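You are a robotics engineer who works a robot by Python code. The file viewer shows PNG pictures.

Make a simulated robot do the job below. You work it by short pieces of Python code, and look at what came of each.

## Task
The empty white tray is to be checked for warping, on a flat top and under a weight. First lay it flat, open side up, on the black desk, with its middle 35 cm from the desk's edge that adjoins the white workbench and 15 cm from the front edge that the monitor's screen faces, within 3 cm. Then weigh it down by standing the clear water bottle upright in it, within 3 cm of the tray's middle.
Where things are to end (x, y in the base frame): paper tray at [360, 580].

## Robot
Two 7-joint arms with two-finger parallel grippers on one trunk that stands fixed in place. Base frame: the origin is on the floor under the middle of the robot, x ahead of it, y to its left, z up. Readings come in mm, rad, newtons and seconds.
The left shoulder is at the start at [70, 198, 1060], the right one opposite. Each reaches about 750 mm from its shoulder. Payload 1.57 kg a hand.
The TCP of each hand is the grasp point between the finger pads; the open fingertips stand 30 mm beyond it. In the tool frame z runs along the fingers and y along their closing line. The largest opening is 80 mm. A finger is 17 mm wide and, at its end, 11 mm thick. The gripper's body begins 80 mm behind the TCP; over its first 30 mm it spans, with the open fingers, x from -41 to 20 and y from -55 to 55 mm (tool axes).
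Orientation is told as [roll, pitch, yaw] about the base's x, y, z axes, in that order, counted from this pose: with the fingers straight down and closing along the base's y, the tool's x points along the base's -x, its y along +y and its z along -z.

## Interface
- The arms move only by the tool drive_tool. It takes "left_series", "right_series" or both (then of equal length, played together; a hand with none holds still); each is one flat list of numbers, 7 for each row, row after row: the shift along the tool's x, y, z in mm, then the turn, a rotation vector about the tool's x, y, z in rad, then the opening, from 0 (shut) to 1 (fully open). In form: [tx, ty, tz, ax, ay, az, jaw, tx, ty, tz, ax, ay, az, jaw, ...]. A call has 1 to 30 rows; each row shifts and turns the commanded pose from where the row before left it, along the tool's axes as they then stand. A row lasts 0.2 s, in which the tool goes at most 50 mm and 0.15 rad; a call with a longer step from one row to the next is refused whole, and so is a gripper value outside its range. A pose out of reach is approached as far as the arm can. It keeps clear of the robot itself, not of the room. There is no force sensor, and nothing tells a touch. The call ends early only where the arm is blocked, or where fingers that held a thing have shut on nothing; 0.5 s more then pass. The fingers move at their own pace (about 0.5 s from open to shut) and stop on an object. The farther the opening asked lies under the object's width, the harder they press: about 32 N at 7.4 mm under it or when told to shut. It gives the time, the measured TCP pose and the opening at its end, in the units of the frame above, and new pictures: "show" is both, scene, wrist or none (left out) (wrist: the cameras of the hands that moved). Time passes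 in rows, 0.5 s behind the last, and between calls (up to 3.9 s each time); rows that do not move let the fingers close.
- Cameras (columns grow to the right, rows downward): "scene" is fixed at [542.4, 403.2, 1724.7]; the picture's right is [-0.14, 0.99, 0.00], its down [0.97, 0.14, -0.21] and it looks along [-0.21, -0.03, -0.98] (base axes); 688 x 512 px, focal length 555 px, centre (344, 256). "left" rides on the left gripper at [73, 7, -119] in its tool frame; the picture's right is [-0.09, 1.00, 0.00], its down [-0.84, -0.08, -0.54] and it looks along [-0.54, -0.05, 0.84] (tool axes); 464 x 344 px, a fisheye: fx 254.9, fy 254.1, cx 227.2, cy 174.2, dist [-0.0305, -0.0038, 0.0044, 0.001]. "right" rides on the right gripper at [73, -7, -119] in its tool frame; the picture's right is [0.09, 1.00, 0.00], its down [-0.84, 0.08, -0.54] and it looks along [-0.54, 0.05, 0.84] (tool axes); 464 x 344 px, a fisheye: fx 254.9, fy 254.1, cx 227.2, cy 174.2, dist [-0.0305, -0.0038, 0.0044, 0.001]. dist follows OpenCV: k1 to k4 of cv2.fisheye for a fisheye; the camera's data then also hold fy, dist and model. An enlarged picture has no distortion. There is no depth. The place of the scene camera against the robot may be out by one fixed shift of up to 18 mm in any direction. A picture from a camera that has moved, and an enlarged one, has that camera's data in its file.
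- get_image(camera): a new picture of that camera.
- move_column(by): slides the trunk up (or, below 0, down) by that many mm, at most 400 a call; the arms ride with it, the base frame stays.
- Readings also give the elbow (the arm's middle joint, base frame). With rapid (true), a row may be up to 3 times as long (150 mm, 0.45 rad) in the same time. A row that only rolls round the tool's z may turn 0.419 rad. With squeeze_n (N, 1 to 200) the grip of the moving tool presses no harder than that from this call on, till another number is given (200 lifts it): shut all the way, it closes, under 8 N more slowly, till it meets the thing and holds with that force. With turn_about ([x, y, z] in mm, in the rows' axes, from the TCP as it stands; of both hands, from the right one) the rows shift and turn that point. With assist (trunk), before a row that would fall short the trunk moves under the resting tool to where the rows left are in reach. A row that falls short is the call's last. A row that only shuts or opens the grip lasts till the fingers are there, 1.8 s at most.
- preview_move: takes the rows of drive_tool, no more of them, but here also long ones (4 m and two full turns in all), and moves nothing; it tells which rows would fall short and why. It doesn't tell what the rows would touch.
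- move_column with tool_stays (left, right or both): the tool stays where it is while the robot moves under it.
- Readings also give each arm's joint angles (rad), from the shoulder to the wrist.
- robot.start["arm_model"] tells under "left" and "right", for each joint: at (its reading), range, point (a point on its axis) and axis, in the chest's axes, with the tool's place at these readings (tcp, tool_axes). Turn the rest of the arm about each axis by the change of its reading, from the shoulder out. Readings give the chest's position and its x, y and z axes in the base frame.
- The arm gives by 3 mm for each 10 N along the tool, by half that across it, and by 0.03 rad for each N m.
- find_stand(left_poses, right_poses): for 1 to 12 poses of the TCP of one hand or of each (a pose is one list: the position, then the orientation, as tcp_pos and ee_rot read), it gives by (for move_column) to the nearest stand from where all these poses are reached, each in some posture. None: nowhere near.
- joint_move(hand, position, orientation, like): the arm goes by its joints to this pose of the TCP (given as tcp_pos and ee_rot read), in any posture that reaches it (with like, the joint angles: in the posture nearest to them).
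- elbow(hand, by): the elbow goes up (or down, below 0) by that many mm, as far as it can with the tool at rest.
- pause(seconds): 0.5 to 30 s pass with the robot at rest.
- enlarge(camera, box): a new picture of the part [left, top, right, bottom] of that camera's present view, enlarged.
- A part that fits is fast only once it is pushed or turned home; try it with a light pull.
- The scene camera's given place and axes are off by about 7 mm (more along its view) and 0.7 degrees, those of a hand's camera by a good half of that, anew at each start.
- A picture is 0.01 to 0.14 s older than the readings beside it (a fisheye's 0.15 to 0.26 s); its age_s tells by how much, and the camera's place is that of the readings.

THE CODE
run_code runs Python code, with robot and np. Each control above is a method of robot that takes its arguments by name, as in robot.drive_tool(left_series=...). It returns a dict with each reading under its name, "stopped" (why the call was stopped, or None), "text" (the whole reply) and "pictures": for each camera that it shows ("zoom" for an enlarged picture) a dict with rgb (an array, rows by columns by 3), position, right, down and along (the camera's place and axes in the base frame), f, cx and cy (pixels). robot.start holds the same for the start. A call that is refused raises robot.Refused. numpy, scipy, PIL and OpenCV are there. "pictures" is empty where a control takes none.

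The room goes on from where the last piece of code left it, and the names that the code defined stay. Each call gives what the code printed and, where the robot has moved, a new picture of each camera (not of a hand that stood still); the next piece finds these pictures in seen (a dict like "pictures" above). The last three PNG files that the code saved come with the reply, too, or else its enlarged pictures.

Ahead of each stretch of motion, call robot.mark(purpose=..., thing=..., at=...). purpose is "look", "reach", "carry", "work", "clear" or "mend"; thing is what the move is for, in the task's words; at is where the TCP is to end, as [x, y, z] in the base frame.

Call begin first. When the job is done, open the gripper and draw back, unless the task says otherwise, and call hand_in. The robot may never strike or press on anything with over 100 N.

Request:
begin()

```text
The code runs in /workdir/runs/start0.
t: 0.0
left_tcp_pos: [347.7, 413.1, 970.1]
left_ee_rot: [-0.001, 0.003, 0.001]
left_opening: 80.0
left_joint angles: [0.59, 1.887, -0.307, 2.061, 1.948, -1.707, 0.377]
left_elbow: [57.1, 437.1, 1135.4]
right_tcp_pos: [454.4, 39.6, 1050.3]
right_ee_rot: [-0.001, 0.002, -0.001]
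right_opening: 79.9
right_joint angles: [1.834, 0.077, -1.194, 1.321, 1.747, -2.011, 1.333]
right_elbow: [310.4, -191.7, 1136.6]
trunk travel left (down, up): [-634.0, 306.0]
chest position: [1.6, 2.1, 1060.0]
chest axes: [[1.0, 0.0, -0.0022], [0.0, 1.0, -0.0015], [0.0022, 0.0015, 1.0]]
at 0 s; pictures: scene, right, left
```

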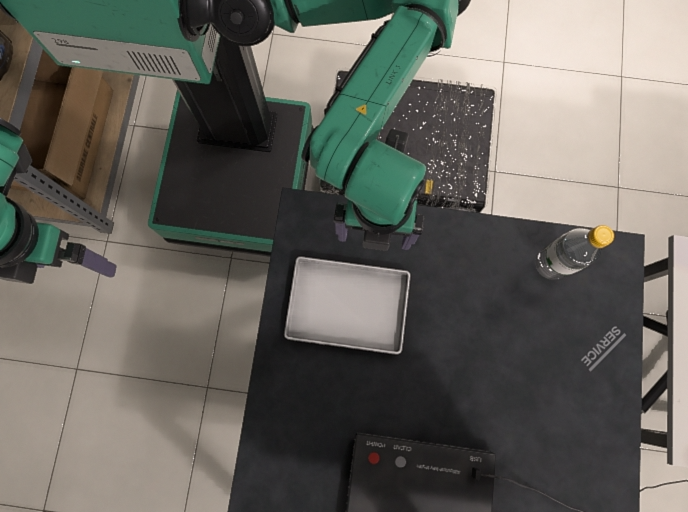

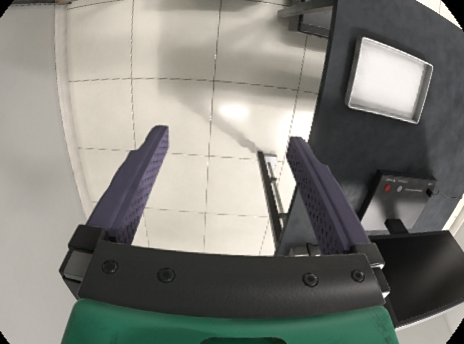

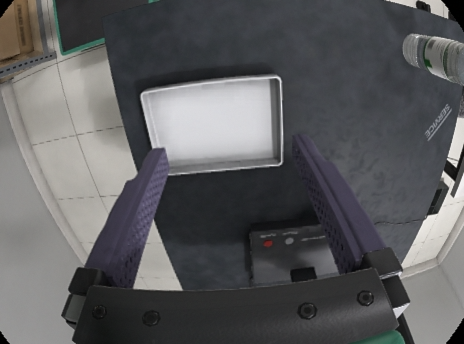

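```python
import json
s=robot.start
for k,v in s.items():
    if k=='pictures':
        for c,p in v.items():
            print(c,{kk:(vv if kk!='rgb' else vv.shape) for kk,vv in p.items()})
    else: print(k,v)
from PIL import Image
a=robot.enlarge(camera='scene',box=[260,220,440,380])
print({kk:(vv if kk!='rgb' else vv.shape) for kk,vv in a['pictures']['zoom'].items()})
b=robot.enlarge(camera='scene',box=[510,190,688,330])
c=robot.enlarge(camera='left',box=[120,50,310,200])
```

```text
stopped None
text t: 0.0
left_tcp_pos: [347.7, 413.1, 970.1]
left_ee_rot: [-0.001, 0.003, 0.001]
left_opening: 80.0
left_joint angles: [0.59, 1.887, -0.307, 2.061, 1.948, -1.707, 0.377]
left_elbow: [57.1, 437.1, 1135.4]
right_tcp_pos: [454.4, 39.6, 1050.3]
right_ee_rot: [-0.001, 0.002, -0.001]
right_opening: 79.9
right_joint angles: [1.834, 0.077, -1.194, 1.321, 1.747, -2.011, 1.333]
right_elbow: [310.4, -191.7, 1136.6]
trunk travel left (down, up): [-634.0, 306.0]
chest position: [1.6, 2.1, 1060.0]
chest axes: [[1.0, 0.0, -0.0022], [0.0, 1.0, -0.0015], [0.0022, 0.0015, 1.0]]
t 0.0
left_tcp_pos [347.7, 413.1, 970.1]
left_ee_rot [-0.001, 0.003, 0.001]
left_opening 80.0
left_joint angles [0.59, 1.887, -0.307, 2.061, 1.948, -1.707, 0.377]
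left_elbow [57.1, 437.1, 1135.4]
right_tcp_pos [454.4, 39.6, 1050.3]
right_ee_rot [-0.001, 0.002, -0.001]
right_opening 79.9
right_joint angles [1.834, 0.077, -1.194, 1.321, 1.747, -2.011, 1.333]
right_elbow [310.4, -191.7, 1136.6]
trunk travel left (down, up) [-634.0, 306.0]
chest position [1.6, 2.1, 1060.0]
chest axes [[1.0, 0.0, -0.0022], [0.0, 1.0, -0.0015], [0.0022, 0.0015, 1.0]]
scene {'position': array([ 542.4,  403.2, 1724.7]), 'right': array([-0.139 ,  0.9903,  0.    ]), 'down': array([ 0.9678,  0.1358, -0.212 ]), 'along': array([-0.21  , -0.0295, -0.9773]), 'f': 555.4, 'cx': 344.0, 'cy': 256.0, 'age_s': 0.05, 'rgb': (512, 688, 3)}
right {'position': array([ 380.5,   31.2, 1169.6]), 'right': array([-9.300e-02,  9.957e-01,  1.000e-04]), 'down': array([0.8371, 0.0781, 0.5415]), 'along': array([ 0.5393,  0.0505, -0.8406]), 'f': 254.9, 'cx': 227.2, 'cy': 174.2, 'fy': 254.1, 'dist': array([-0.0305, -0.0038,  0.0044,  0.001 ]), 'model': 'fisheye', 'age_s': 0.179, 'rgb': (344, 464, 3)}
left {'position': array([ 274.6,  422. , 1089.1]), 'right': array([ 0.0906,  0.9959, -0.0012]), 'down': array([ 0.8373, -0.0756,  0.5414]), 'along': array([ 0.5392, -0.05  , -0.8407]), 'f': 254.9, 'cx': 227.2, 'cy': 174.2, 'fy': 254.1, 'dist': array([-0.0305, -0.0038,  0.0044,  0.001 ]), 'model': 'fisheye', 'age_s': 0.191, 'rgb': (344, 464, 3)}
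arm_model {'left': {'at': [0.59027, 1.8867, -0.3077, 2.06054, 1.94726, -1.70623, 0.37699], 'range': [[-1.15192, 2.96706], [-0.40143, 2.56563], [-2.56563, 2.56563], [0.03491, 2.51327], [-2.86234, 2.86234], [-2.00713, 2.00713], [-3.00197, 3.00197]], 'point': [[67.6, 131.9, 0.7], [67.6, 196.7, 0.8], [54.6, 267.9, 20.2], [50.7, 436.7, 73.7], [143.0, 428.0, 96.4], [342.7, 410.8, 123.1], [342.9, 410.9, 68.1]], 'axis': [[0.0, -1.0, -0.0015], [0.8296, -0.0009, 0.5584], [0.1735, -0.9501, -0.2592], [0.2546, 0.2975, -0.9202], [-0.9212, 0.3642, -0.1371], [-0.3673, -0.9301, -0.0028], [-0.0029, -0.0019, 1.0]], 'slides': [False, False, False, False, False, False, False], 'tcp': [343.3, 411.2, -86.9], 'tool_axes': [[-1.0, -0.0008, -0.0029], [-0.0008, 1.0, 0.0018], [0.0029, 0.0019, -1.0]]}, 'right': {'at': [1.83521, 0.07714, -1.19415, 1.32121, 1.74795, -2.01079, 1.33361], 'range': [[-1.15192, 2.96706], [-0.40143, 2.56563], [-2.56563, 2.56563], [0.03491, 2.51327], [-2.86234, 2.86234], [-2.00713, 2.00713], [-3.00197, 3.00197]], 'point': [[67.6, -135.2, 0.2], [67.6, -200.0, 0.1], [139.7, -205.8, 19.8], [307.2, -193.6, 76.2], [352.5, -121.8, 119.7], [449.2, 35.1, 203.0], [449.3, 35.2, 148.0]], 'axis': [[0.0, -1.0, -0.0015], [0.2634, 0.0015, -0.9647], [0.9618, -0.0774, 0.2625], [-0.2723, -0.3681, 0.889], [0.2107, 0.8787, 0.4283], [0.9722, -0.2343, 0.0026], [0.0031, 0.002, -1.0]], 'slides': [False, False, False, False, False, False, False], 'tcp': [449.8, 35.5, -7.0], 'tool_axes': [[-1.0, -0.0007, -0.0031], [-0.0007, 1.0, 0.002], [0.0031, 0.002, -1.0]]}}
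{'position': array([ 542.4,  403.2, 1724.7]), 'right': array([-0.139 ,  0.9903,  0.    ]), 'down': array([ 0.9678,  0.1358, -0.212 ]), 'along': array([-0.21  , -0.0295, -0.9773]), 'f': 1777.3, 'cx': 324.8, 'cy': 115.2, 'age_s': 0.05, 'rgb': (512, 688, 3)}
at 0 s; pictures: 002_zoom.png, 003_zoom.png, 004_zoom.png
```

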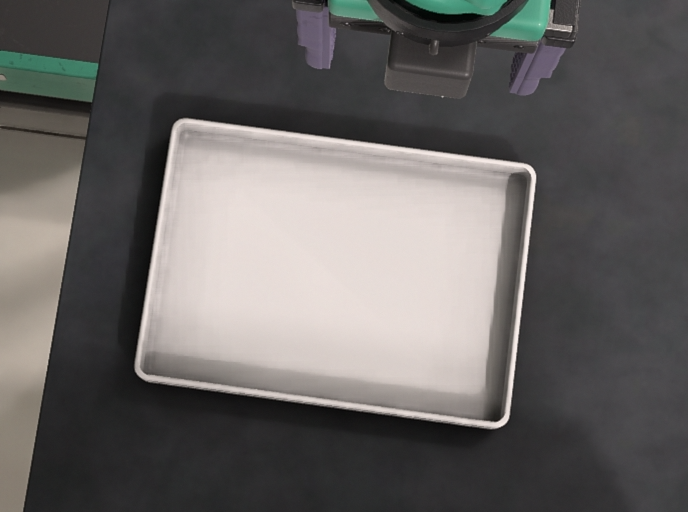

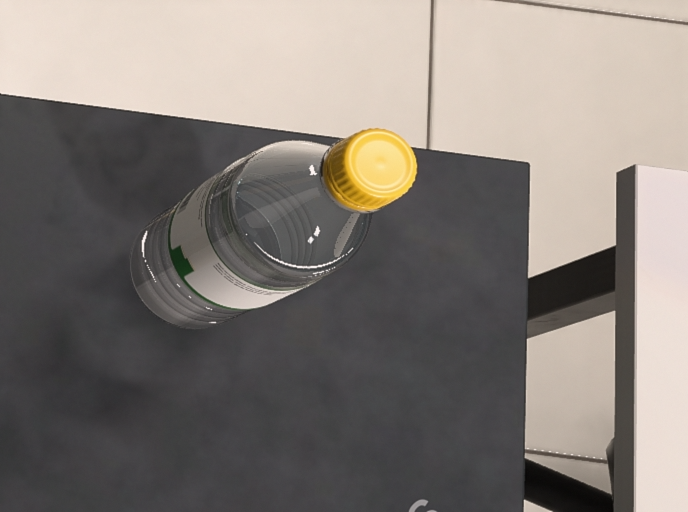

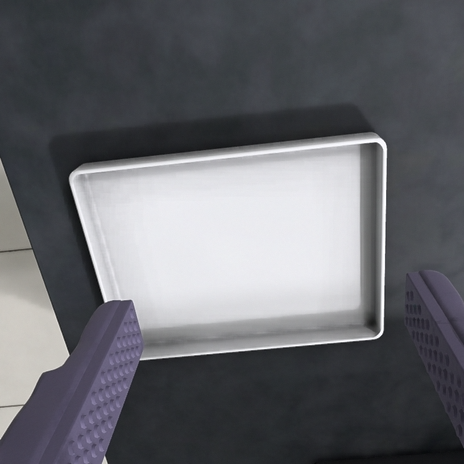

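```python
import cv2
from scipy.spatial.transform import Rotation as Rot
def ray(p,u,v):
    if p.get('model')=='fisheye':
        K=np.array([[p['f'],0,p['cx']],[0,p['fy'],p['cy']],[0,0,1.]])
        x,y=cv2.fisheye.undistortPoints(np.array([[[u,v]]],float),K,np.array(p['dist'],float))[0,0]
    else:
        x=(u-p['cx'])/p['f'];y=(v-p['cy'])/p.get('fy',p['f'])
    d=x*np.array(p['right'])+y*np.array(p['down'])+np.array(p['along'])
    return np.array(p['position'],float),d/np.linalg.norm(d)
def atz(p,u,v,z):
    o,d=ray(p,u,v);return o+d*(z-o[2])/d[2]
def tri(*obs):
    A=np.zeros((3,3));b=np.zeros(3);rs=[ray(*o) for o in obs]
    for o,d in rs:
        M=np.eye(3)-np.outer(d,d);A+=M;b+=M@o
    x=np.linalg.solve(A,b)
    return x.round(1),[round(float(np.linalg.norm(np.cross(x-o,d))),1) for o,d in rs]
def proj(p,X):
    X=np.array(X,float)-p['position'];c=np.array([X@p['right'],X@p['down'],X@p['along']])
    if p.get('model')=='fisheye':
        r=np.hypot(c[0],c[1]);th=np.arctan2(r,c[2]);k=p['dist'];td=th*(1+k[0]*th**2+k[1]*th**4+k[2]*th**6+k[3]*th**8)
        return np.array([p['cx']+p['f']*td*c[0]/r,p['cy']+p['fy']*td*c[1]/r])
    return np.array([p['cx']+p['f']*c[0]/c[2],p['cy']+p.get('fy',p['f'])*c[1]/c[2]])
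ZA=a['pictures']['zoom'];ZB=b['pictures']['zoom'];ZC=c['pictures']['zoom']
print({k:v for k,v in ZC.items() if k!='rgb'})
ZD=robot.enlarge(camera='right',box=[325,20,455,140])['pictures']['zoom']
ZE=robot.enlarge(camera='left',box=[375,0,464,100])['pictures']['zoom']
ZF=robot.enlarge(camera='right',box=[330,150,464,340])['pictures']['zoom']
```

```text
{'position': array([ 274.6,  422. , 1089.1]), 'right': array([ 0.0906,  0.9959, -0.0012]), 'down': array([ 0.8373, -0.0756,  0.5414]), 'along': array([ 0.5392, -0.05  , -0.8407]), 'f': 531.8, 'cx': 265.3, 'cy': 357.2, 'age_s': 0.191}
at 0 s; pictures: 005_zoom.png, 006_zoom.png, 007_zoom.png
```

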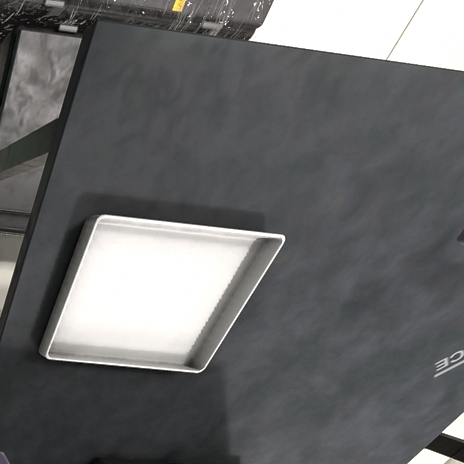

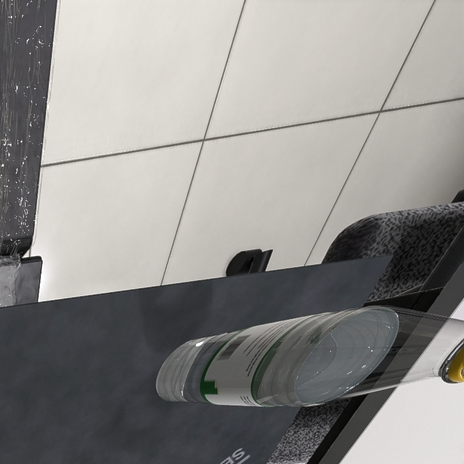

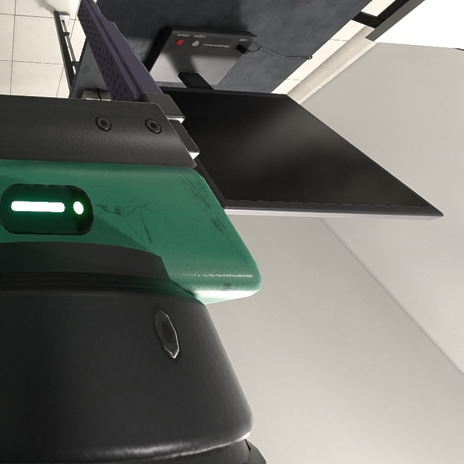

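```python
S=s['pictures']['scene'];L=s['pictures']['left'];R=s['pictures']['right']
print('TL',tri((ZA,174,117),(ZC,68,170),(ZD,98,214)),tri((ZC,68,170),(ZD,98,214)))
print('TR',tri((ZA,538,165),(ZC,387,136),(ZD,287,234)),tri((ZC,387,136),(ZD,287,234)))
print('BR',tri((ZA,508,430),(ZC,383,337),(ZD,202,373)),tri((ZC,383,337),(ZD,202,373)))
print('BL',tri((ZA,134,379),(ZD,45,359)))
print('desk corner R',tri((S,282,187),(L,105,13),(ZD,98,21)),tri((L,105,13),(ZD,98,21)))
print('desk corner L',tri((ZB,529,163),(ZE,394,255)))
print('red',tri((S,373.5,458),(L,268,243),(R,388,188)))
for z in (720,730,740,750):
    print(z,atz(S,282,187,z),atz(ZB,529,163,z),atz(S,229,511,z),atz(S,639,511,z))
def crop(p,box,name,k=4):
    im=Image.fromarray(p['rgb']).crop(box);im=im.resize((im.width*k,im.height*k),Image.BICUBIC);im.save(name)
crop(L,(0,0,464,200),'l.png',3)
crop(R,(264,0,464,200),'r.png',5)
```

```text
TL (array([343.5, 283.2, 722.3]), [5.0, 6.1, 4.5]) (array([345.3, 280.8, 721.8]), [4.6, 4.6])
TR (array([341.5, 495.6, 715.4]), [5.0, 7.1, 4.8]) (array([343.4, 493.2, 715.9]), [5.5, 5.5])
BR (array([492.5, 495.6, 720.4]), [4.1, 6.7, 5.9]) (array([493.5, 493.4, 720.9]), [5.9, 5.9])
BL (array([491.2, 287. , 712.7]), [0.4, 0.4])
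desk corner R (array([204. , 232.3, 692.5]), [3.1, 2.5, 0.9]) (array([205.4, 231.8, 691.9]), [1.0, 1.0])
desk corner L (array([202.5, 934.5, 695.1]), [2.7, 2.7])
red (array([669.8, 468.9, 735.1]), [2.6, 7.0, 7.1])
720 [209.8979872  237.41314224 720.        ] [207.98720715 922.71775126 720.        ] [788.40194802 242.20658883 720.        ] [692.46893161 925.67756831 720.        ]
730 [213.20745284 239.06325529 730.        ] [211.31569121 917.54687686 730.        ] [785.95343654 243.80899165 730.        ] [690.97526254 920.47723419 730.        ]
740 [216.51691848 240.71336834 740.        ] [214.64417526 912.37600246 740.        ] [783.50492507 245.41139447 740.        ] [689.48159347 915.27690008 740.        ]
750 [219.82638412 242.36348138 750.        ] [217.97265931 907.20512805 750.        ] [781.05641359 247.01379729 750.        ] [687.9879244  910.07656597 750.        ]
at 0 s; pictures: l.png, r.png
```

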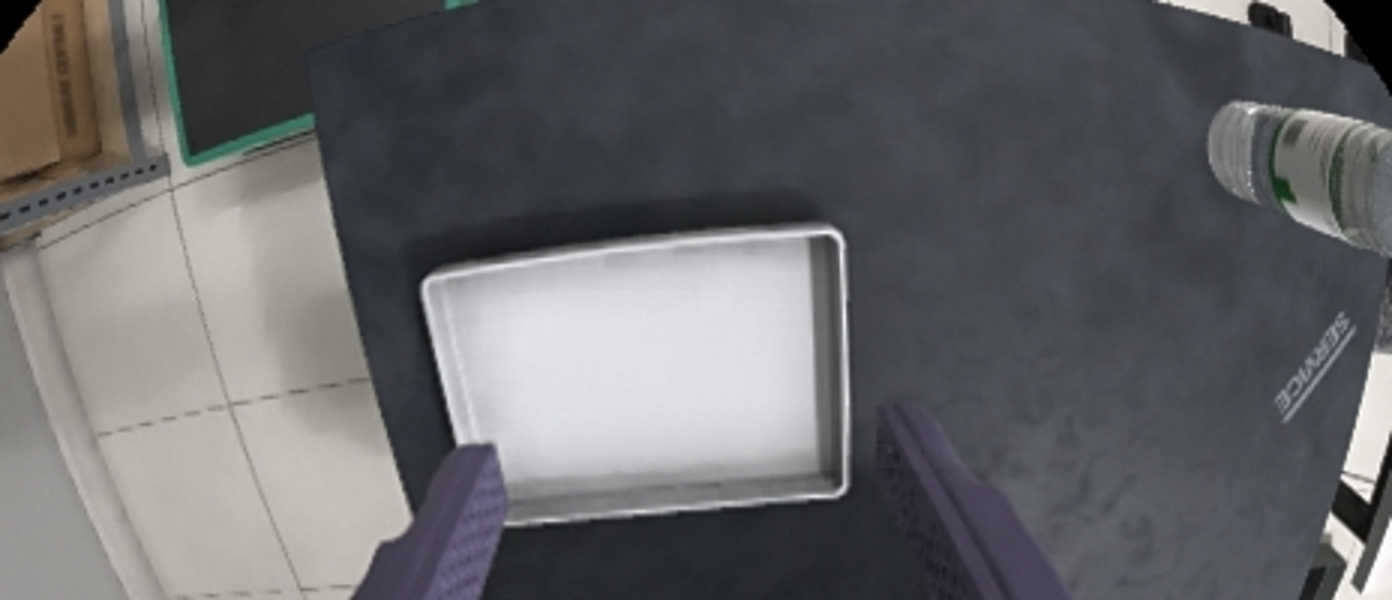

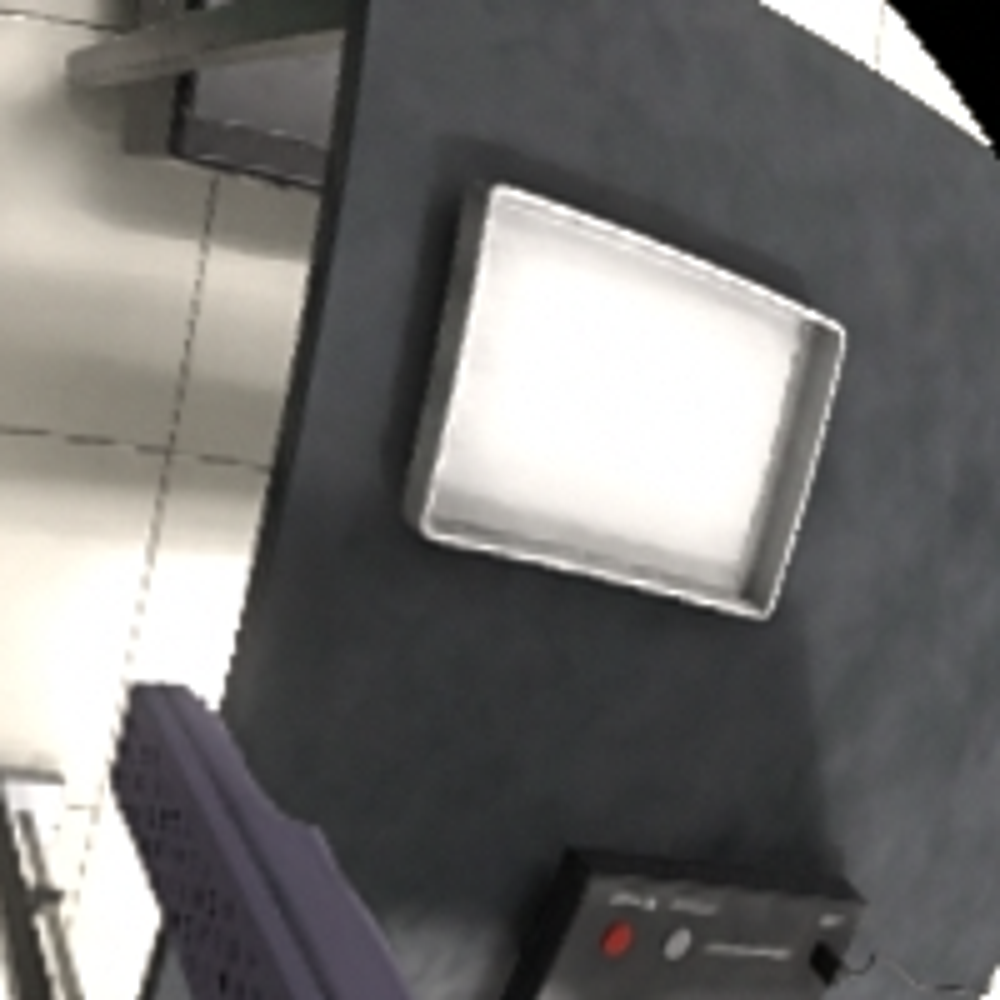

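```python
for z in (695,700):
    print('base',atz(ZB,192,268,z), 'edge',atz(ZB,130,268,z),atz(ZB,192,329,z))
for z in range(880,960,10): print(z,atz(ZB,381,162,z),np.linalg.norm(atz(ZB,348,162,z)-atz(ZB,416,162,z)))
R0=np.array([[-1,0,0],[0,1,0],[0,0,-1.]])
def RM(rpy): return Rot.from_euler('xyz',rpy).as_matrix()@R0
def RPY(M): return Rot.from_matrix(M@R0.T).as_euler('xyz')
print(RM([0,-1.0,np.pi/2]))
for P in ([[347,388,735,0,0,np.pi/2],[286,580,735,0,0,np.pi/2]],[[295,800,820,0,-1.05,np.pi/2],[360,580,820,0,-1.05,1.2]],[[295,800,820,0,-1.3,np.pi/2],[360,580,820,0,-1.3,1.2]],[[295,800,900,0,0,np.pi/2]]):
    print(robot.find_stand(left_poses=P)['text'])
ZG=robot.enlarge(camera='scene',box=[525,205,635,290])['pictures']['zoom']
ZH=robot.enlarge(camera='scene',box=[320,180,435,265])['pictures']['zoom']
ZI=robot.enlarge(camera='scene',box=[20,215,135,300])['pictures']['zoom']
```

```text
base [280.28994045 764.44518576 695.        ] edge [284.74757675 732.68693229 695.        ] [312.3206621  766.37076217 695.        ]
base [281.56269008 762.69105744 700.        ] edge [285.99868107 731.08701517 700.        ] [313.43787749 764.60728367 700.        ]
880 [269.62602699 777.07280078 880.        ] 29.18316875343847
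890 [272.85526782 772.64669919 890.        ] 28.837683152000714
900 [276.08450865 768.22059761 900.        ] 28.492197550563084
910 [279.31374948 763.79449602 910.        ] 28.146711949125443
920 [282.54299031 759.36839444 920.        ] 27.8012263476877
930 [285.77223114 754.94229286 930.        ] 27.45574074624993
940 [289.00147198 750.51619127 940.        ] 27.110255144812307
950 [292.23071281 746.09008969 950.        ] 26.764769543374772
[[-1.11022302e-16 -1.00000000e+00  1.66533454e-16]
 [-5.40302306e-01  2.22044605e-16  8.41470985e-01]
 [-8.41470985e-01  0.00000000e+00 -5.40302306e-01]]
by: -100.0
by: -100.0
by: -200.0
by: None
at 0 s; pictures: scene, 012_zoom.png, 013_zoom.png, 014_zoom.png
```

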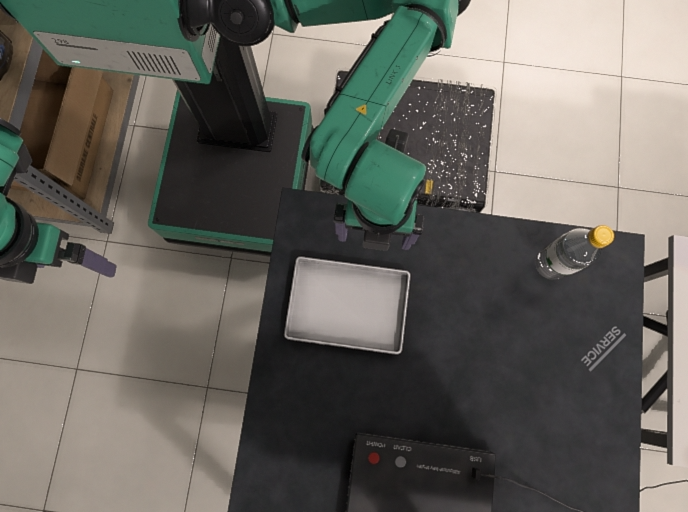

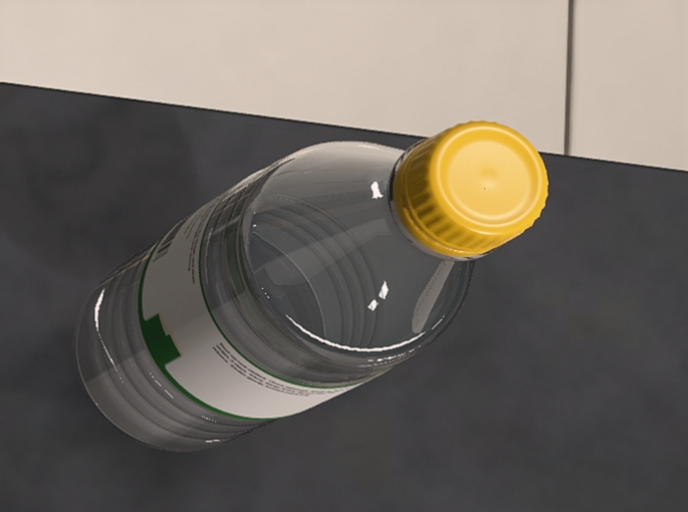

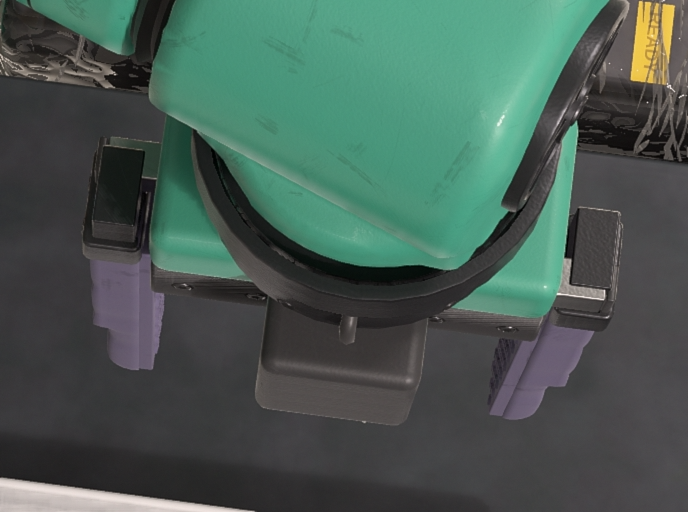

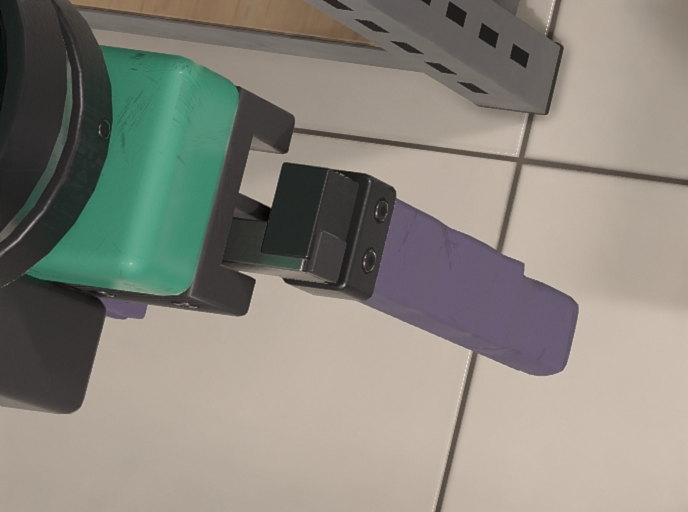

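```python
print('tips L',proj(ZH,[347.7+8.5,373.1,940]),proj(ZH,[347.7+8.5,453.1,940]), atz(ZH,152,370,940),atz(ZH,490,416,940))
print('tip R',atz(ZI,572,340,1020.3))
print('shelf foot',atz(S,112,232,0),'base',atz(S,270,250,150),atz(S,150,230,150))
am=s['arm_model']['left']
q0=np.array(am['at']);rng=np.array(am['range']);pts=np.array(am['point']);axs=np.array(am['axis'])
CH=np.array(s['chest axes']).T
def fk(q,cz=1060):
    Rr=np.eye(3);t=np.zeros(3);el=None
    for i in range(7):
        Ri=Rot.from_rotvec(axs[i]/np.linalg.norm(axs[i])*(q[i]-q0[i])).as_matrix()
        ti=pts[i]-Ri@pts[i]
        if i==3: el=Rr@pts[3]+t
        t=Rr@ti+t;Rr=Rr@Ri
    c=np.array([1.6,2.1,cz])
    return CH@(Rr@np.array(am['tcp'])+t)+c, CH@Rr@np.array(am['tool_axes']).T, CH@el+c
from scipy.optimize import least_squares
def ik(P,qs,cz):
    M=RM(P[3:])
    def f(q):
        p,m,_=fk(q,cz)
        return np.r_[p-P[:3],300*Rot.from_matrix(m@M.T).as_rotvec(),1.0*(q-qs)]
    r=least_squares(f,np.clip(qs,rng[:,0]+.03,rng[:,1]-.03),bounds=(rng[:,0]+.02,rng[:,1]-.02))
    return r.x,np.linalg.norm(r.fun[:6])
h=np.pi/2
for cz in (960,920,880):
    q=q0.copy();print(cz)
    for P in ([347,388,800,0,0,h],[347,388,735,0,0,h],[330,430,770,0,0,h],[286,580,770,0,0,h],[286,580,735,0,0,h],[286,580,800,0,0,h],[272,665,865,0,-1.05,1.4],[289,760,810,0,-1.05,1.4],[289,760,870,0,-1.05,1.4],[360,580,870,0,-1.05,1.0],[360,580,812,0,-1.05,1.0],[315,510,860,0,-1.05,1.0]):
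        q,e=ik(np.array(P,float),q,cz);print(np.round(P,2),q.round(2),round(e,1),fk(q,cz)[2].round())
```

```text
tips L [127.43188489 382.54190322] [454.58388166 427.19415554] [352.22441408 378.54949101 940.        ] [352.20024374 461.23616125 940.        ]
tip R [ 452.31071389   93.03539652 1020.3       ]
shelf foot [ 197.22804467 -396.73443158    0.        ] base [216.26241213 140.08729391 150.        ] [ 205.84565328 -218.24240713  150.        ]
960
[347.   388.   800.     0.     0.     1.57] [ 0.42  1.98 -0.41  2.21  1.9  -1.39  2.01] 0.0 [  56.  433. 1052.]
[347.   388.   735.     0.     0.     1.57] [ 0.33  1.92 -0.53  2.23  1.73 -1.23  2.05] 0.0 [  68.  438. 1037.]
[330.   430.   770.     0.     0.     1.57] [ 0.46  2.06 -0.62  2.16  1.88 -1.25  1.86] 0.0 [  44.  427. 1062.]
[286.   580.   770.     0.     0.     1.57] [ 0.51  2.04 -0.84  1.68  1.96 -1.28  1.32] 0.0 [  39.  431. 1052.]
[286.   580.   735.     0.     0.     1.57] [ 0.49  2.   -0.9   1.68  1.93 -1.19  1.33] 0.0 [  45.  435. 1042.]
[286.   580.   800.     0.     0.     1.57] [ 0.52  2.07 -0.77  1.66  1.99 -1.36  1.31] 0.0 [  35.  428. 1059.]
[272.   665.   865.     0.    -1.05   1.4 ] [ 0.74  2.29 -1.27  2.16  0.59 -1.06  1.98] 0.0 [ -23.  404. 1073.]
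[289.   760.   810.     0.    -1.05   1.4 ] [ 0.68  1.99 -1.35  1.65  0.52 -0.82  1.95] 0.0 [  25.  438. 1025.]
[289.   760.   870.     0.    -1.05   1.4 ] [ 0.68  2.08 -1.21  1.69  0.69 -0.87  1.76] 0.0 [  14.  429. 1044.]
[360.   580.   870.     0.    -1.05   1.  ] [ 0.78  2.24 -1.21  2.3   0.48 -0.94  1.86] 0.0 [ -19.  411. 1063.]
[360.   580.   812.     0.    -1.05   1.  ] [ 0.76  2.13 -1.37  2.24  0.24 -0.95  2.03] 0.0 [  -3.  425. 1044.]
[315.   510.   860.     0.    -1.05   1.  ] [ 0.4   2.55 -1.15  2.49  0.24 -0.8   2.38] 30.4 [   4.  360. 1142.]
920
[347.   388.   800.     0.     0.     1.57] [ 0.38  2.06 -0.27  2.16  2.03 -1.45  1.97] 0.0 [  53.  423. 1033.]
[347.   388.   735.     0.     0.     1.57] [ 0.31  2.02 -0.41  2.22  1.88 -1.27  2.01] 0.0 [  63.  428. 1023.]
[330.   430.   770.     0.     0.     1.57] [ 0.45  2.12 -0.51  2.13  2.   -1.32  1.82] 0.0 [  39.  419. 1039.]
[286.   580.   770.     0.     0.     1.57] [ 0.5   2.09 -0.74  1.65  2.01 -1.37  1.3 ] 0.0 [  36.  425. 1024.]
[286.   580.   735.     0.     0.     1.57] [ 0.48  2.06 -0.81  1.67  1.98 -1.28  1.31] 0.0 [  40.  429. 1017.]
[286.   580.   800.     0.     0.     1.57] [ 0.49  2.11 -0.66  1.62  2.04 -1.46  1.29] 0.0 [  35.  422. 1030.]
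[272.   665.   865.     0.    -1.05   1.4 ] [ 0.75  2.35 -1.16  2.16  0.73 -1.07  1.86] 0.0 [ -30.  394. 1044.]
[289.   760.   810.     0.    -1.05   1.4 ] [ 0.67  2.06 -1.25  1.68  0.63 -0.85  1.83] 0.0 [ 17. 432. 999.]
[289.   760.   870.     0.    -1.05   1.4 ] [ 0.67  2.13 -1.1   1.69  0.8  -0.91  1.64] 0.0 [  10.  424. 1015.]
[360.   580.   870.     0.    -1.05   1.  ] [ 0.8   2.3  -1.08  2.31  0.65 -0.96  1.73] 0.0 [ -27.  402. 1033.]
[360.   580.   812.     0.    -1.05   1.  ] [ 0.79  2.21 -1.27  2.29  0.4  -0.95  1.91] 0.0 [ -15.  415. 1016.]
[315.   510.   860.     0.    -1.05   1.  ] [ 2.95  2.49 -2.52  2.49  0.05 -1.8   0.73] 14.3 [ 55. 363. 731.]
880
[347.   388.   800.     0.     0.     1.57] [ 0.32  2.18 -0.15  2.08  2.18 -1.47  1.9 ] 0.0 [  51.  405. 1022.]
[347.   388.   735.     0.     0.     1.57] [ 0.28  2.15 -0.3   2.18  2.06 -1.29  1.94] 0.0 [  59.  412. 1013.]
[330.   430.   770.     0.     0.     1.57] [ 0.41  2.21 -0.39  2.08  2.13 -1.38  1.77] 0.0 [  37.  406. 1020.]
[286.   580.   770.     0.     0.     1.57] [ 0.45  2.14 -0.63  1.6   2.07 -1.46  1.27] 0.0 [ 37. 419. 998.]
[286.   580.   735.     0.     0.     1.57] [ 0.45  2.12 -0.71  1.64  2.05 -1.36  1.29] 0.0 [ 39. 422. 992.]
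[286.   580.   800.     0.     0.     1.57] [ 0.42  2.16 -0.55  1.55  2.1  -1.54  1.26] 0.0 [  39.  415. 1005.]
[272.   665.   865.     0.    -1.05   1.4 ] [ 0.73  2.41 -1.04  2.14  0.87 -1.08  1.75] 0.0 [ -34.  384. 1016.]
[289.   760.   810.     0.    -1.05   1.4 ] [ 0.64  2.12 -1.14  1.7   0.75 -0.87  1.72] 0.0 [ 14. 425. 975.]
[289.   760.   870.     0.    -1.05   1.4 ] [ 0.62  2.17 -0.97  1.67  0.92 -0.94  1.53] 0.0 [ 10. 418. 989.]
[360.   580.   870.     0.    -1.05   1.  ] [ 0.79  2.34 -0.93  2.29  0.83 -0.97  1.62] 0.0 [ -31.  393. 1004.]
[360.   580.   812.     0.    -1.05   1.  ] [ 0.79  2.28 -1.14  2.31  0.57 -0.95  1.79] 0.0 [-24. 405. 989.]
[315.   510.   860.     0.    -1.05   1.  ] [ 2.95  2.29 -2.41  2.49  0.25 -1.91  0.81] 12.1 [ 60. 399. 729.]
at 0 s; pictures: none, as the robot has not moved
```

```python
from scipy.interpolate import PchipInterpolator
def mkrows(st,wps,n,jaw0):
    """wps: list of (fraction, [x,y,z,r,p,y], jaw)"""
    p0=np.r_[st['left_tcp_pos'],st['left_ee_rot'],jaw0]
    T=[0]+[w[0] for w in wps];Y=np.array([p0]+[np.r_[w[1],w[2]] for w in wps])
    f=PchipInterpolator(T,Y,axis=0)
    u=np.linspace(0,1,n+1);u=0.35*u+0.65*(3*u**2-2*u**3)
    Q=f(u);rows=[]
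    for A,B in zip(Q[:-1],Q[1:]):
        Ma=RM(A[3:6]);Mb=RM(B[3:6])
        rows.append(np.r_[Ma.T@(B[:3]-A[:3]),Rot.from_matrix(Ma.T@Mb).as_rotvec(),np.clip(B[6],0,1)])
    rows=np.array(rows)
    print('max step',np.linalg.norm(rows[:,:3],axis=1).max().round(1),np.linalg.norm(rows[:,3:6],axis=1).max().round(3))
    return [float(x) for x in rows.ravel()],Q
robot.mark(purpose='reach',thing='white tray',at=[346,386,785])
st=robot.move_column(by=-100);print(st['text'])
L1=robot.get_image(camera='left')['pictures']['left']
Z1=robot.enlarge(camera='left',box=[80,40,340,260])['pictures']['zoom']
rows,Q=mkrows(st,[(1,[346,386,785,0,0,h],0.5)],15,1.0)
pv=robot.preview_move(left_series=rows);print(pv['text'])
```

```text
t: 1.8
left_tcp_pos: [348.1, 412.9, 870.4]
left_ee_rot: [-0.001, 0.003, 0.003]
left_opening: 80.0
left_joint angles: [0.581, 1.887, -0.295, 2.054, 1.951, -1.71, 0.375]
left_elbow: [51.9, 436.5, 1032.2]
right_tcp_pos: [454.2, 39.9, 951.5]
right_ee_rot: [-0.001, 0.002, -0.001]
right_opening: 79.9
right_joint angles: [1.841, 0.073, -1.196, 1.314, 1.752, -2.012, 1.332]
right_elbow: [308.6, -189.3, 1038.2]
trunk travel left (down, up): [-534.0, 406.0]
chest position: [2.5, 2.0, 959.0]
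chest axes: [[1.0, 0.0, -0.002], [0.0, 1.0, -0.0014], [0.002, 0.0014, 1.0]]
max step 7.9 0.138
every row is in reach
at 2 s; pictures: scene, right, left, 018_zoom.png
```

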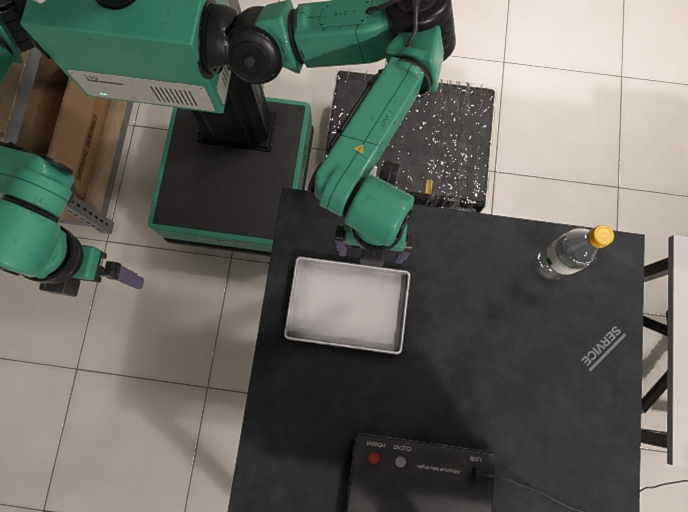

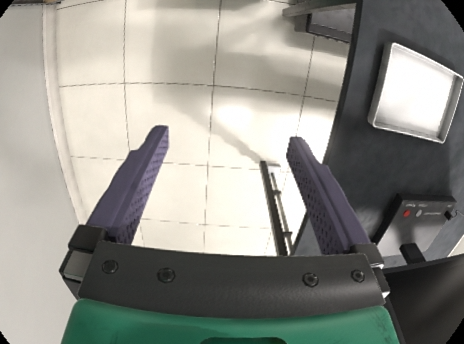

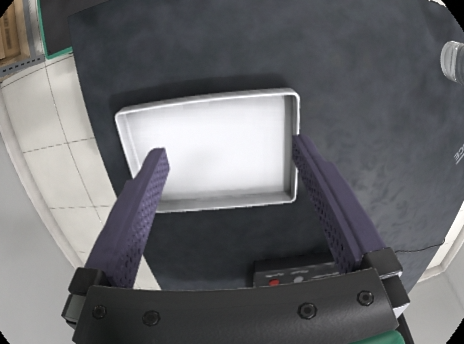

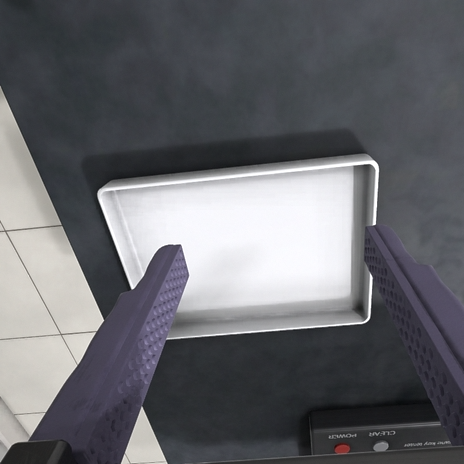

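```python
print(tri((ZC,68,170),(Z1,96,189)),tri((ZC,387,136),(Z1,378,158)),tri((ZC,383,337),(Z1,370,324)))
R1=seen['right']
robot.mark(purpose='reach',thing='white tray',at=[346,386,785])
st=robot.drive_tool(left_series=rows);print(st['text'])
L2=robot.get_image(camera='left')['pictures']['left']
Z2=robot.enlarge(camera='left',box=[150,10,450,270])['pictures']['zoom']
crop(L2,(120,0,464,290),'l.png',4)
```

```text
(array([347.1, 284.7, 730.1]), [1.0, 1.0]) (array([353.2, 500.5, 691.2]), [0.6, 0.6]) (array([496.4, 494.8, 726.8]), [0.0, 0.0])
t: 5.8
left_tcp_pos: [344.5, 385.9, 785.6]
left_ee_rot: [0.001, 0.002, 1.568]
left_opening: 40.1
left_joint angles: [0.428, 2.004, -0.459, 2.244, 1.885, -1.333, 2.018]
left_elbow: [53.3, 432.3, 1054.0]
right_tcp_pos: [454.6, 38.5, 950.6]
right_ee_rot: [-0.001, 0.002, -0.001]
right_opening: 79.9
right_joint angles: [1.84, 0.075, -1.197, 1.316, 1.751, -2.011, 1.33]
right_elbow: [308.6, -189.3, 1038.2]
left joints allow a turn about the tool's z of: [5.061, -1.222]
trunk travel left (down, up): [-534.0, 406.0]
chest position: [2.6, 1.9, 959.0]
chest axes: [[1.0, 0.0, -0.0021], [0.0, 1.0, -0.0014], [0.0021, 0.0014, 1.0]]
at 6 s; pictures: scene, left, l.png
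```

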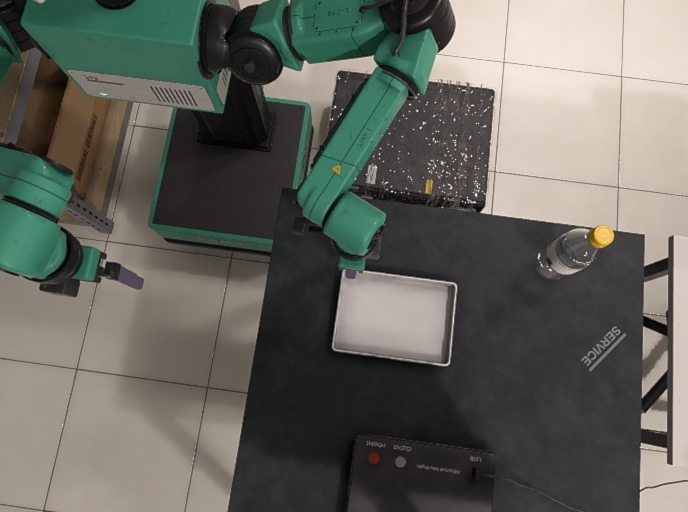

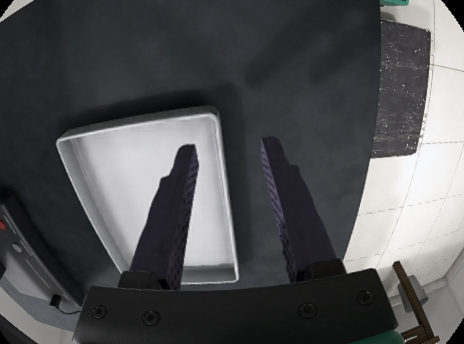

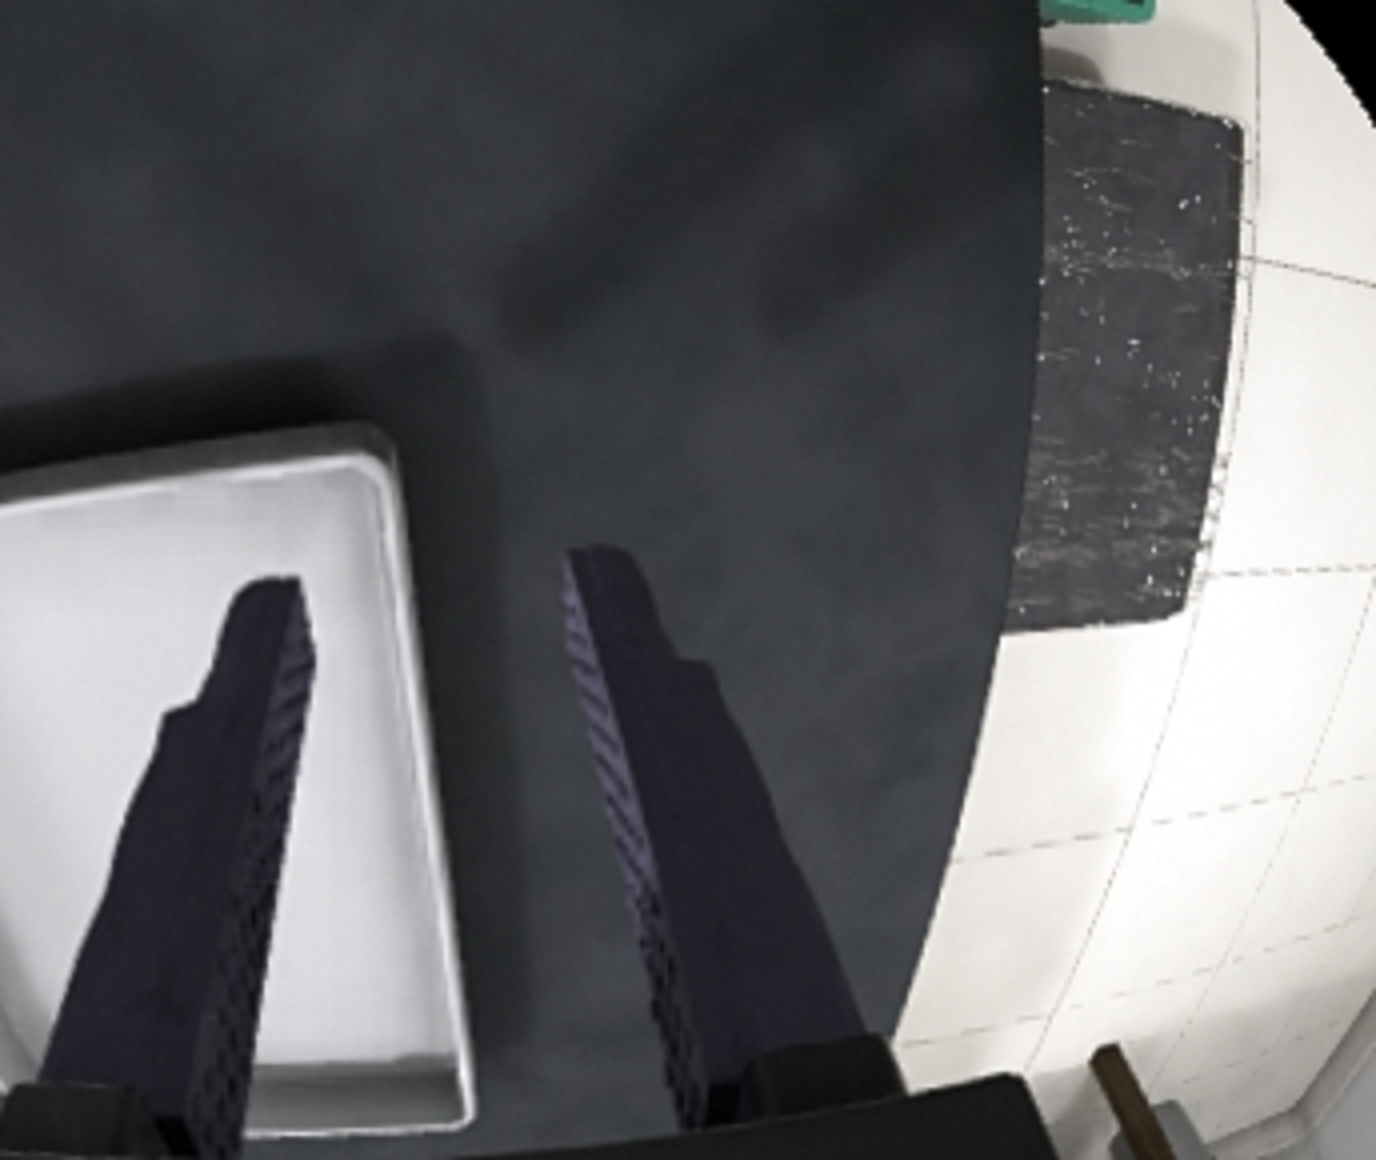

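```python
Z2=robot.enlarge(camera='left',box=[35,85,255,305])['pictures']['zoom']
ZA2=robot.enlarge(camera='scene',box=[305,235,485,395])['pictures']['zoom']
R2=robot.get_image(camera='right')['pictures']['right']
ZD2=robot.enlarge(camera='right',box=[364,50,464,160])['pictures']['zoom']
```

```text
at 6 s; pictures: 025_zoom.png, 026_zoom.png, 028_zoom.png
```

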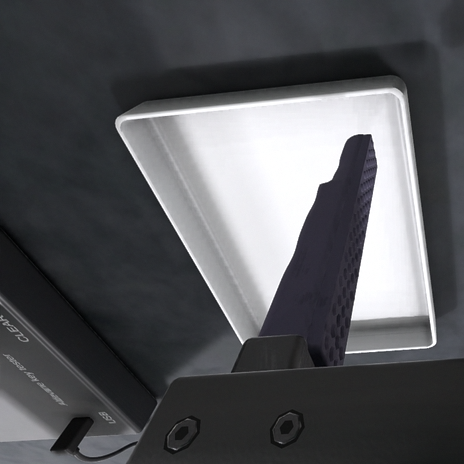

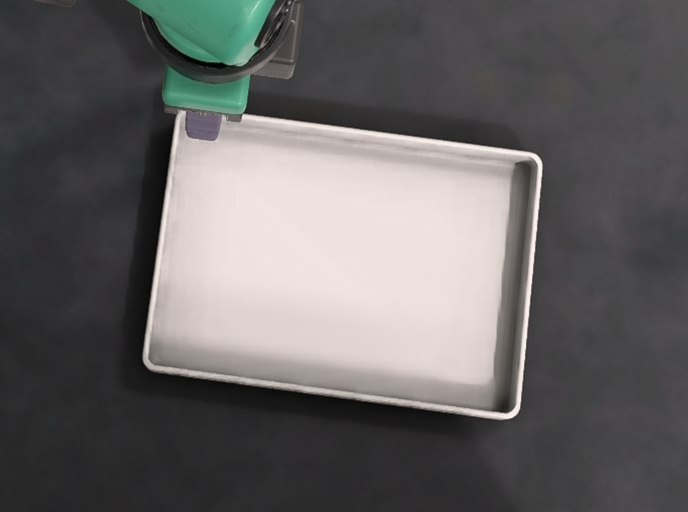

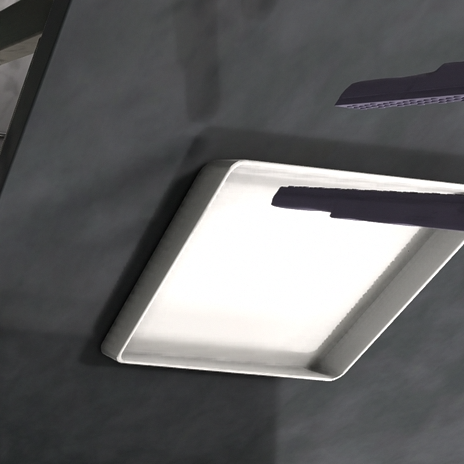

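```python
def corr(p,e):
    B=np.array([p['right'],p['down'],p['along']]).T
    B2=B@Rot.from_rotvec(e[3:]).as_matrix()
    q=dict(p);q['position']=np.array(p['position'])+B@e[:3];q['right'],q['down'],q['along']=B2.T
    return q
def corner(tp,dim,z,k):
    sx,sy={'TL':(-1,-1),'TR':(-1,1),'BR':(1,1),'BL':(1,-1)}[k]
    c,s_=np.cos(tp[2]),np.sin(tp[2]);x,y=sx*dim[0]/2,sy*dim[1]/2
    return np.array([tp[0]+c*x-s_*y,tp[1]+s_*x+c*y,z])
obs=[(0,'TL','s',ZA,174,117),(0,'TL','l',ZC,68,174),(0,'TL','l',Z1,96,190),(0,'TL','r',ZD,98,214),
(0,'TR','s',ZA,538,165),(0,'TR','l',ZC,387,137),(0,'TR','l',Z1,378,159),(0,'TR','r',ZD,287,234),
(0,'BR','s',ZA,508,430),(0,'BR','l',ZC,383,338),(0,'BR','l',Z1,370,324),(0,'BR','r',ZD,202,373),
(0,'BL','s',ZA,134,379),(0,'BL','r',ZD,45,359),
(1,'TL','l',Z2,406,86),(1,'TL','r',ZD2,236,159),(1,'TR','l',Z2,437,348),(1,'TR','s',ZA2,543,153),
(1,'BR','s',ZA2,519,420),(1,'BR','r',ZD2,336,381),(1,'BL','s',ZA2,141,370),(1,'BL','l',Z2,111,117),(1,'BL','r',ZD2,114,361)]
known=[('s',ZH,[347.7+7,373.1,940],152,370,4),('s',ZH,[347.7+7,453.1,940],490,416,4),('s',ZI,[454.4,89,1021],572,340,6),
('l',L2,[364.5,385.9-6.5,755.6],120+299/4-.4,577/4-.4,1.5),('l',L2,[324.5,385.9-6.5,755.6],120+568/4-.4,549/4-.4,1.5),
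('r',ZD2,[364.5,379.4,755.6],272,202,4),('r',ZD2,[324.5,379.4,755.6],335,106,4)]
front=[('s',S,282,187),('s',ZB,529,163),('s',ZB,0,94),('l',L,105,16),('l',ZE,394,255),('l',ZE,0,307),('r',ZD,98,21),('r',ZD,463,71),('l',L2,120+1041/4,300/4),('l',L2,120+1000/4,640/4),('l',L2,120+900/4,1030/4)]
right=[('s',S,282,187),('s',ZA,24,511),('s',ZA,108,0),('r',ZD,98,21),('l',Z1,0,86),('l',Z1,103,318),('l',ZC,0,158),('l',ZC,68,353)]
left=[('s',ZB,529,163),('s',ZB,525,440),('l',ZE,394,255)]
def unpack(x): return {'s':x[0:6],'l':x[6:12],'r':x[12:18]},[x[18:21],x[21:24]],x[24:26],x[26],x[27],x[28:31]
def res(x):
    E,T,dim,zr,zd,ed=unpack(x);r=[]
    for i,k,c,p,u,v in obs: r+=list((proj(corr(p,E[c]),corner(T[i],dim,zr,k))-[u,v])/2)
    for c,p,X,u,v,sg in known: r+=list((proj(corr(p,E[c]),X)-[u,v])/sg)
    for lst,ax,val in((front,0,ed[0]),(right,1,ed[1]),(left,1,ed[2])):
        for c,p,u,v in lst: r.append((atz(corr(p,E[c]),u,v,zd)[ax]-val)/2)
    r+=list(E['s']/[10,10,12,.01,.01,.01])+list(E['l']/[3,3,3,.006,.006,.006])+list(E['r']/[3,3,3,.006,.006,.006])
    return np.array(r)
x0=np.r_[np.zeros(18),418,390,0,430,475,0,150,210,725,697,207,230,930]
sol=least_squares(res,x0,x_scale='jac');E,T,dim,zr,zd,ed=unpack(sol.x)
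np.set_printoptions(suppress=True,precision=3)
print(E,T,dim,zr,zd,ed);print(np.sqrt(np.diag(np.linalg.inv(sol.jac.T@sol.jac)))[18:]);print(sol.fun.round(1))
for p,c,nm in((Z2,'l','a.png'),(ZD2,'r','b.png')):
    im=cv2.resize(p['rgb'],None,fx=3,fy=3,interpolation=cv2.INTER_CUBIC)
    for z,col in((zr,(255,0,0)),(zd,(0,255,0))):
        pp=np.array([proj(corr(p,E[c]),corner(T[1],dim,z,k)) for k in('TL','TR','BR','BL')])*3+1
        cv2.polylines(im,[pp.round().astype(np.int32)],True,col,1)
    Image.fromarray(im).save(nm)
```

```text
{'s': array([-8.513,  5.32 ,  8.117,  0.005,  0.002,  0.002]), 'l': array([-1.605, -0.73 ,  0.846,  0.014, -0.004,  0.009]), 'r': array([-0.349,  2.293, -5.774, -0.004,  0.004,  0.005])} [array([416.15 , 386.801,   0.006]), array([424.751, 472.492,   0.002])] [149.044 207.737] 727.5315331754775 705.3634330131397 [206.219 230.863 920.981]
[0.717 0.743 0.004 0.665 0.934 0.004 0.781 0.887 1.645 2.336 1.231 1.246
 3.137]
[ 0.3  0.4 -0.7 -1.3  0.3  0.2 -0.2  0.3 -0.2 -0.1 -0.7 -0.7  0.7  0.6
 -0.1  0.5  0.4 -0.2  0.   0.1  0.3  0.3 -0.6 -0.1  0.1  0.2 -0.8  0.1
 -0.7  0.   0.4  0.2  0.3 -0.7  0.2 -0.  -0.3 -0.   0.4  0.7  0.2 -1.1
  0.1 -0.3  0.1  1.1  1.   0.3 -0.9 -0.1 -1.1  0.4  1.7  0.3 -1.6  1.1
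  1.8 -3.7 -1.   1.   0.  -0.3 -0.1  0.2 -0.1 -0.4  0.8 -0.3  0.4  0.3
 -0.5 -0.4  0.5 -0.5  0.4 -0.4  0.2  0.1  0.1 -0.1  0.4 -0.3 -0.9  0.5
  0.7  0.5  0.2  0.2 -0.5 -0.2  0.3  2.3 -0.7  1.4 -0.1  0.8 -1.9 -0.7
  0.7  0.8]
at 6 s; pictures: a.png, b.png
```

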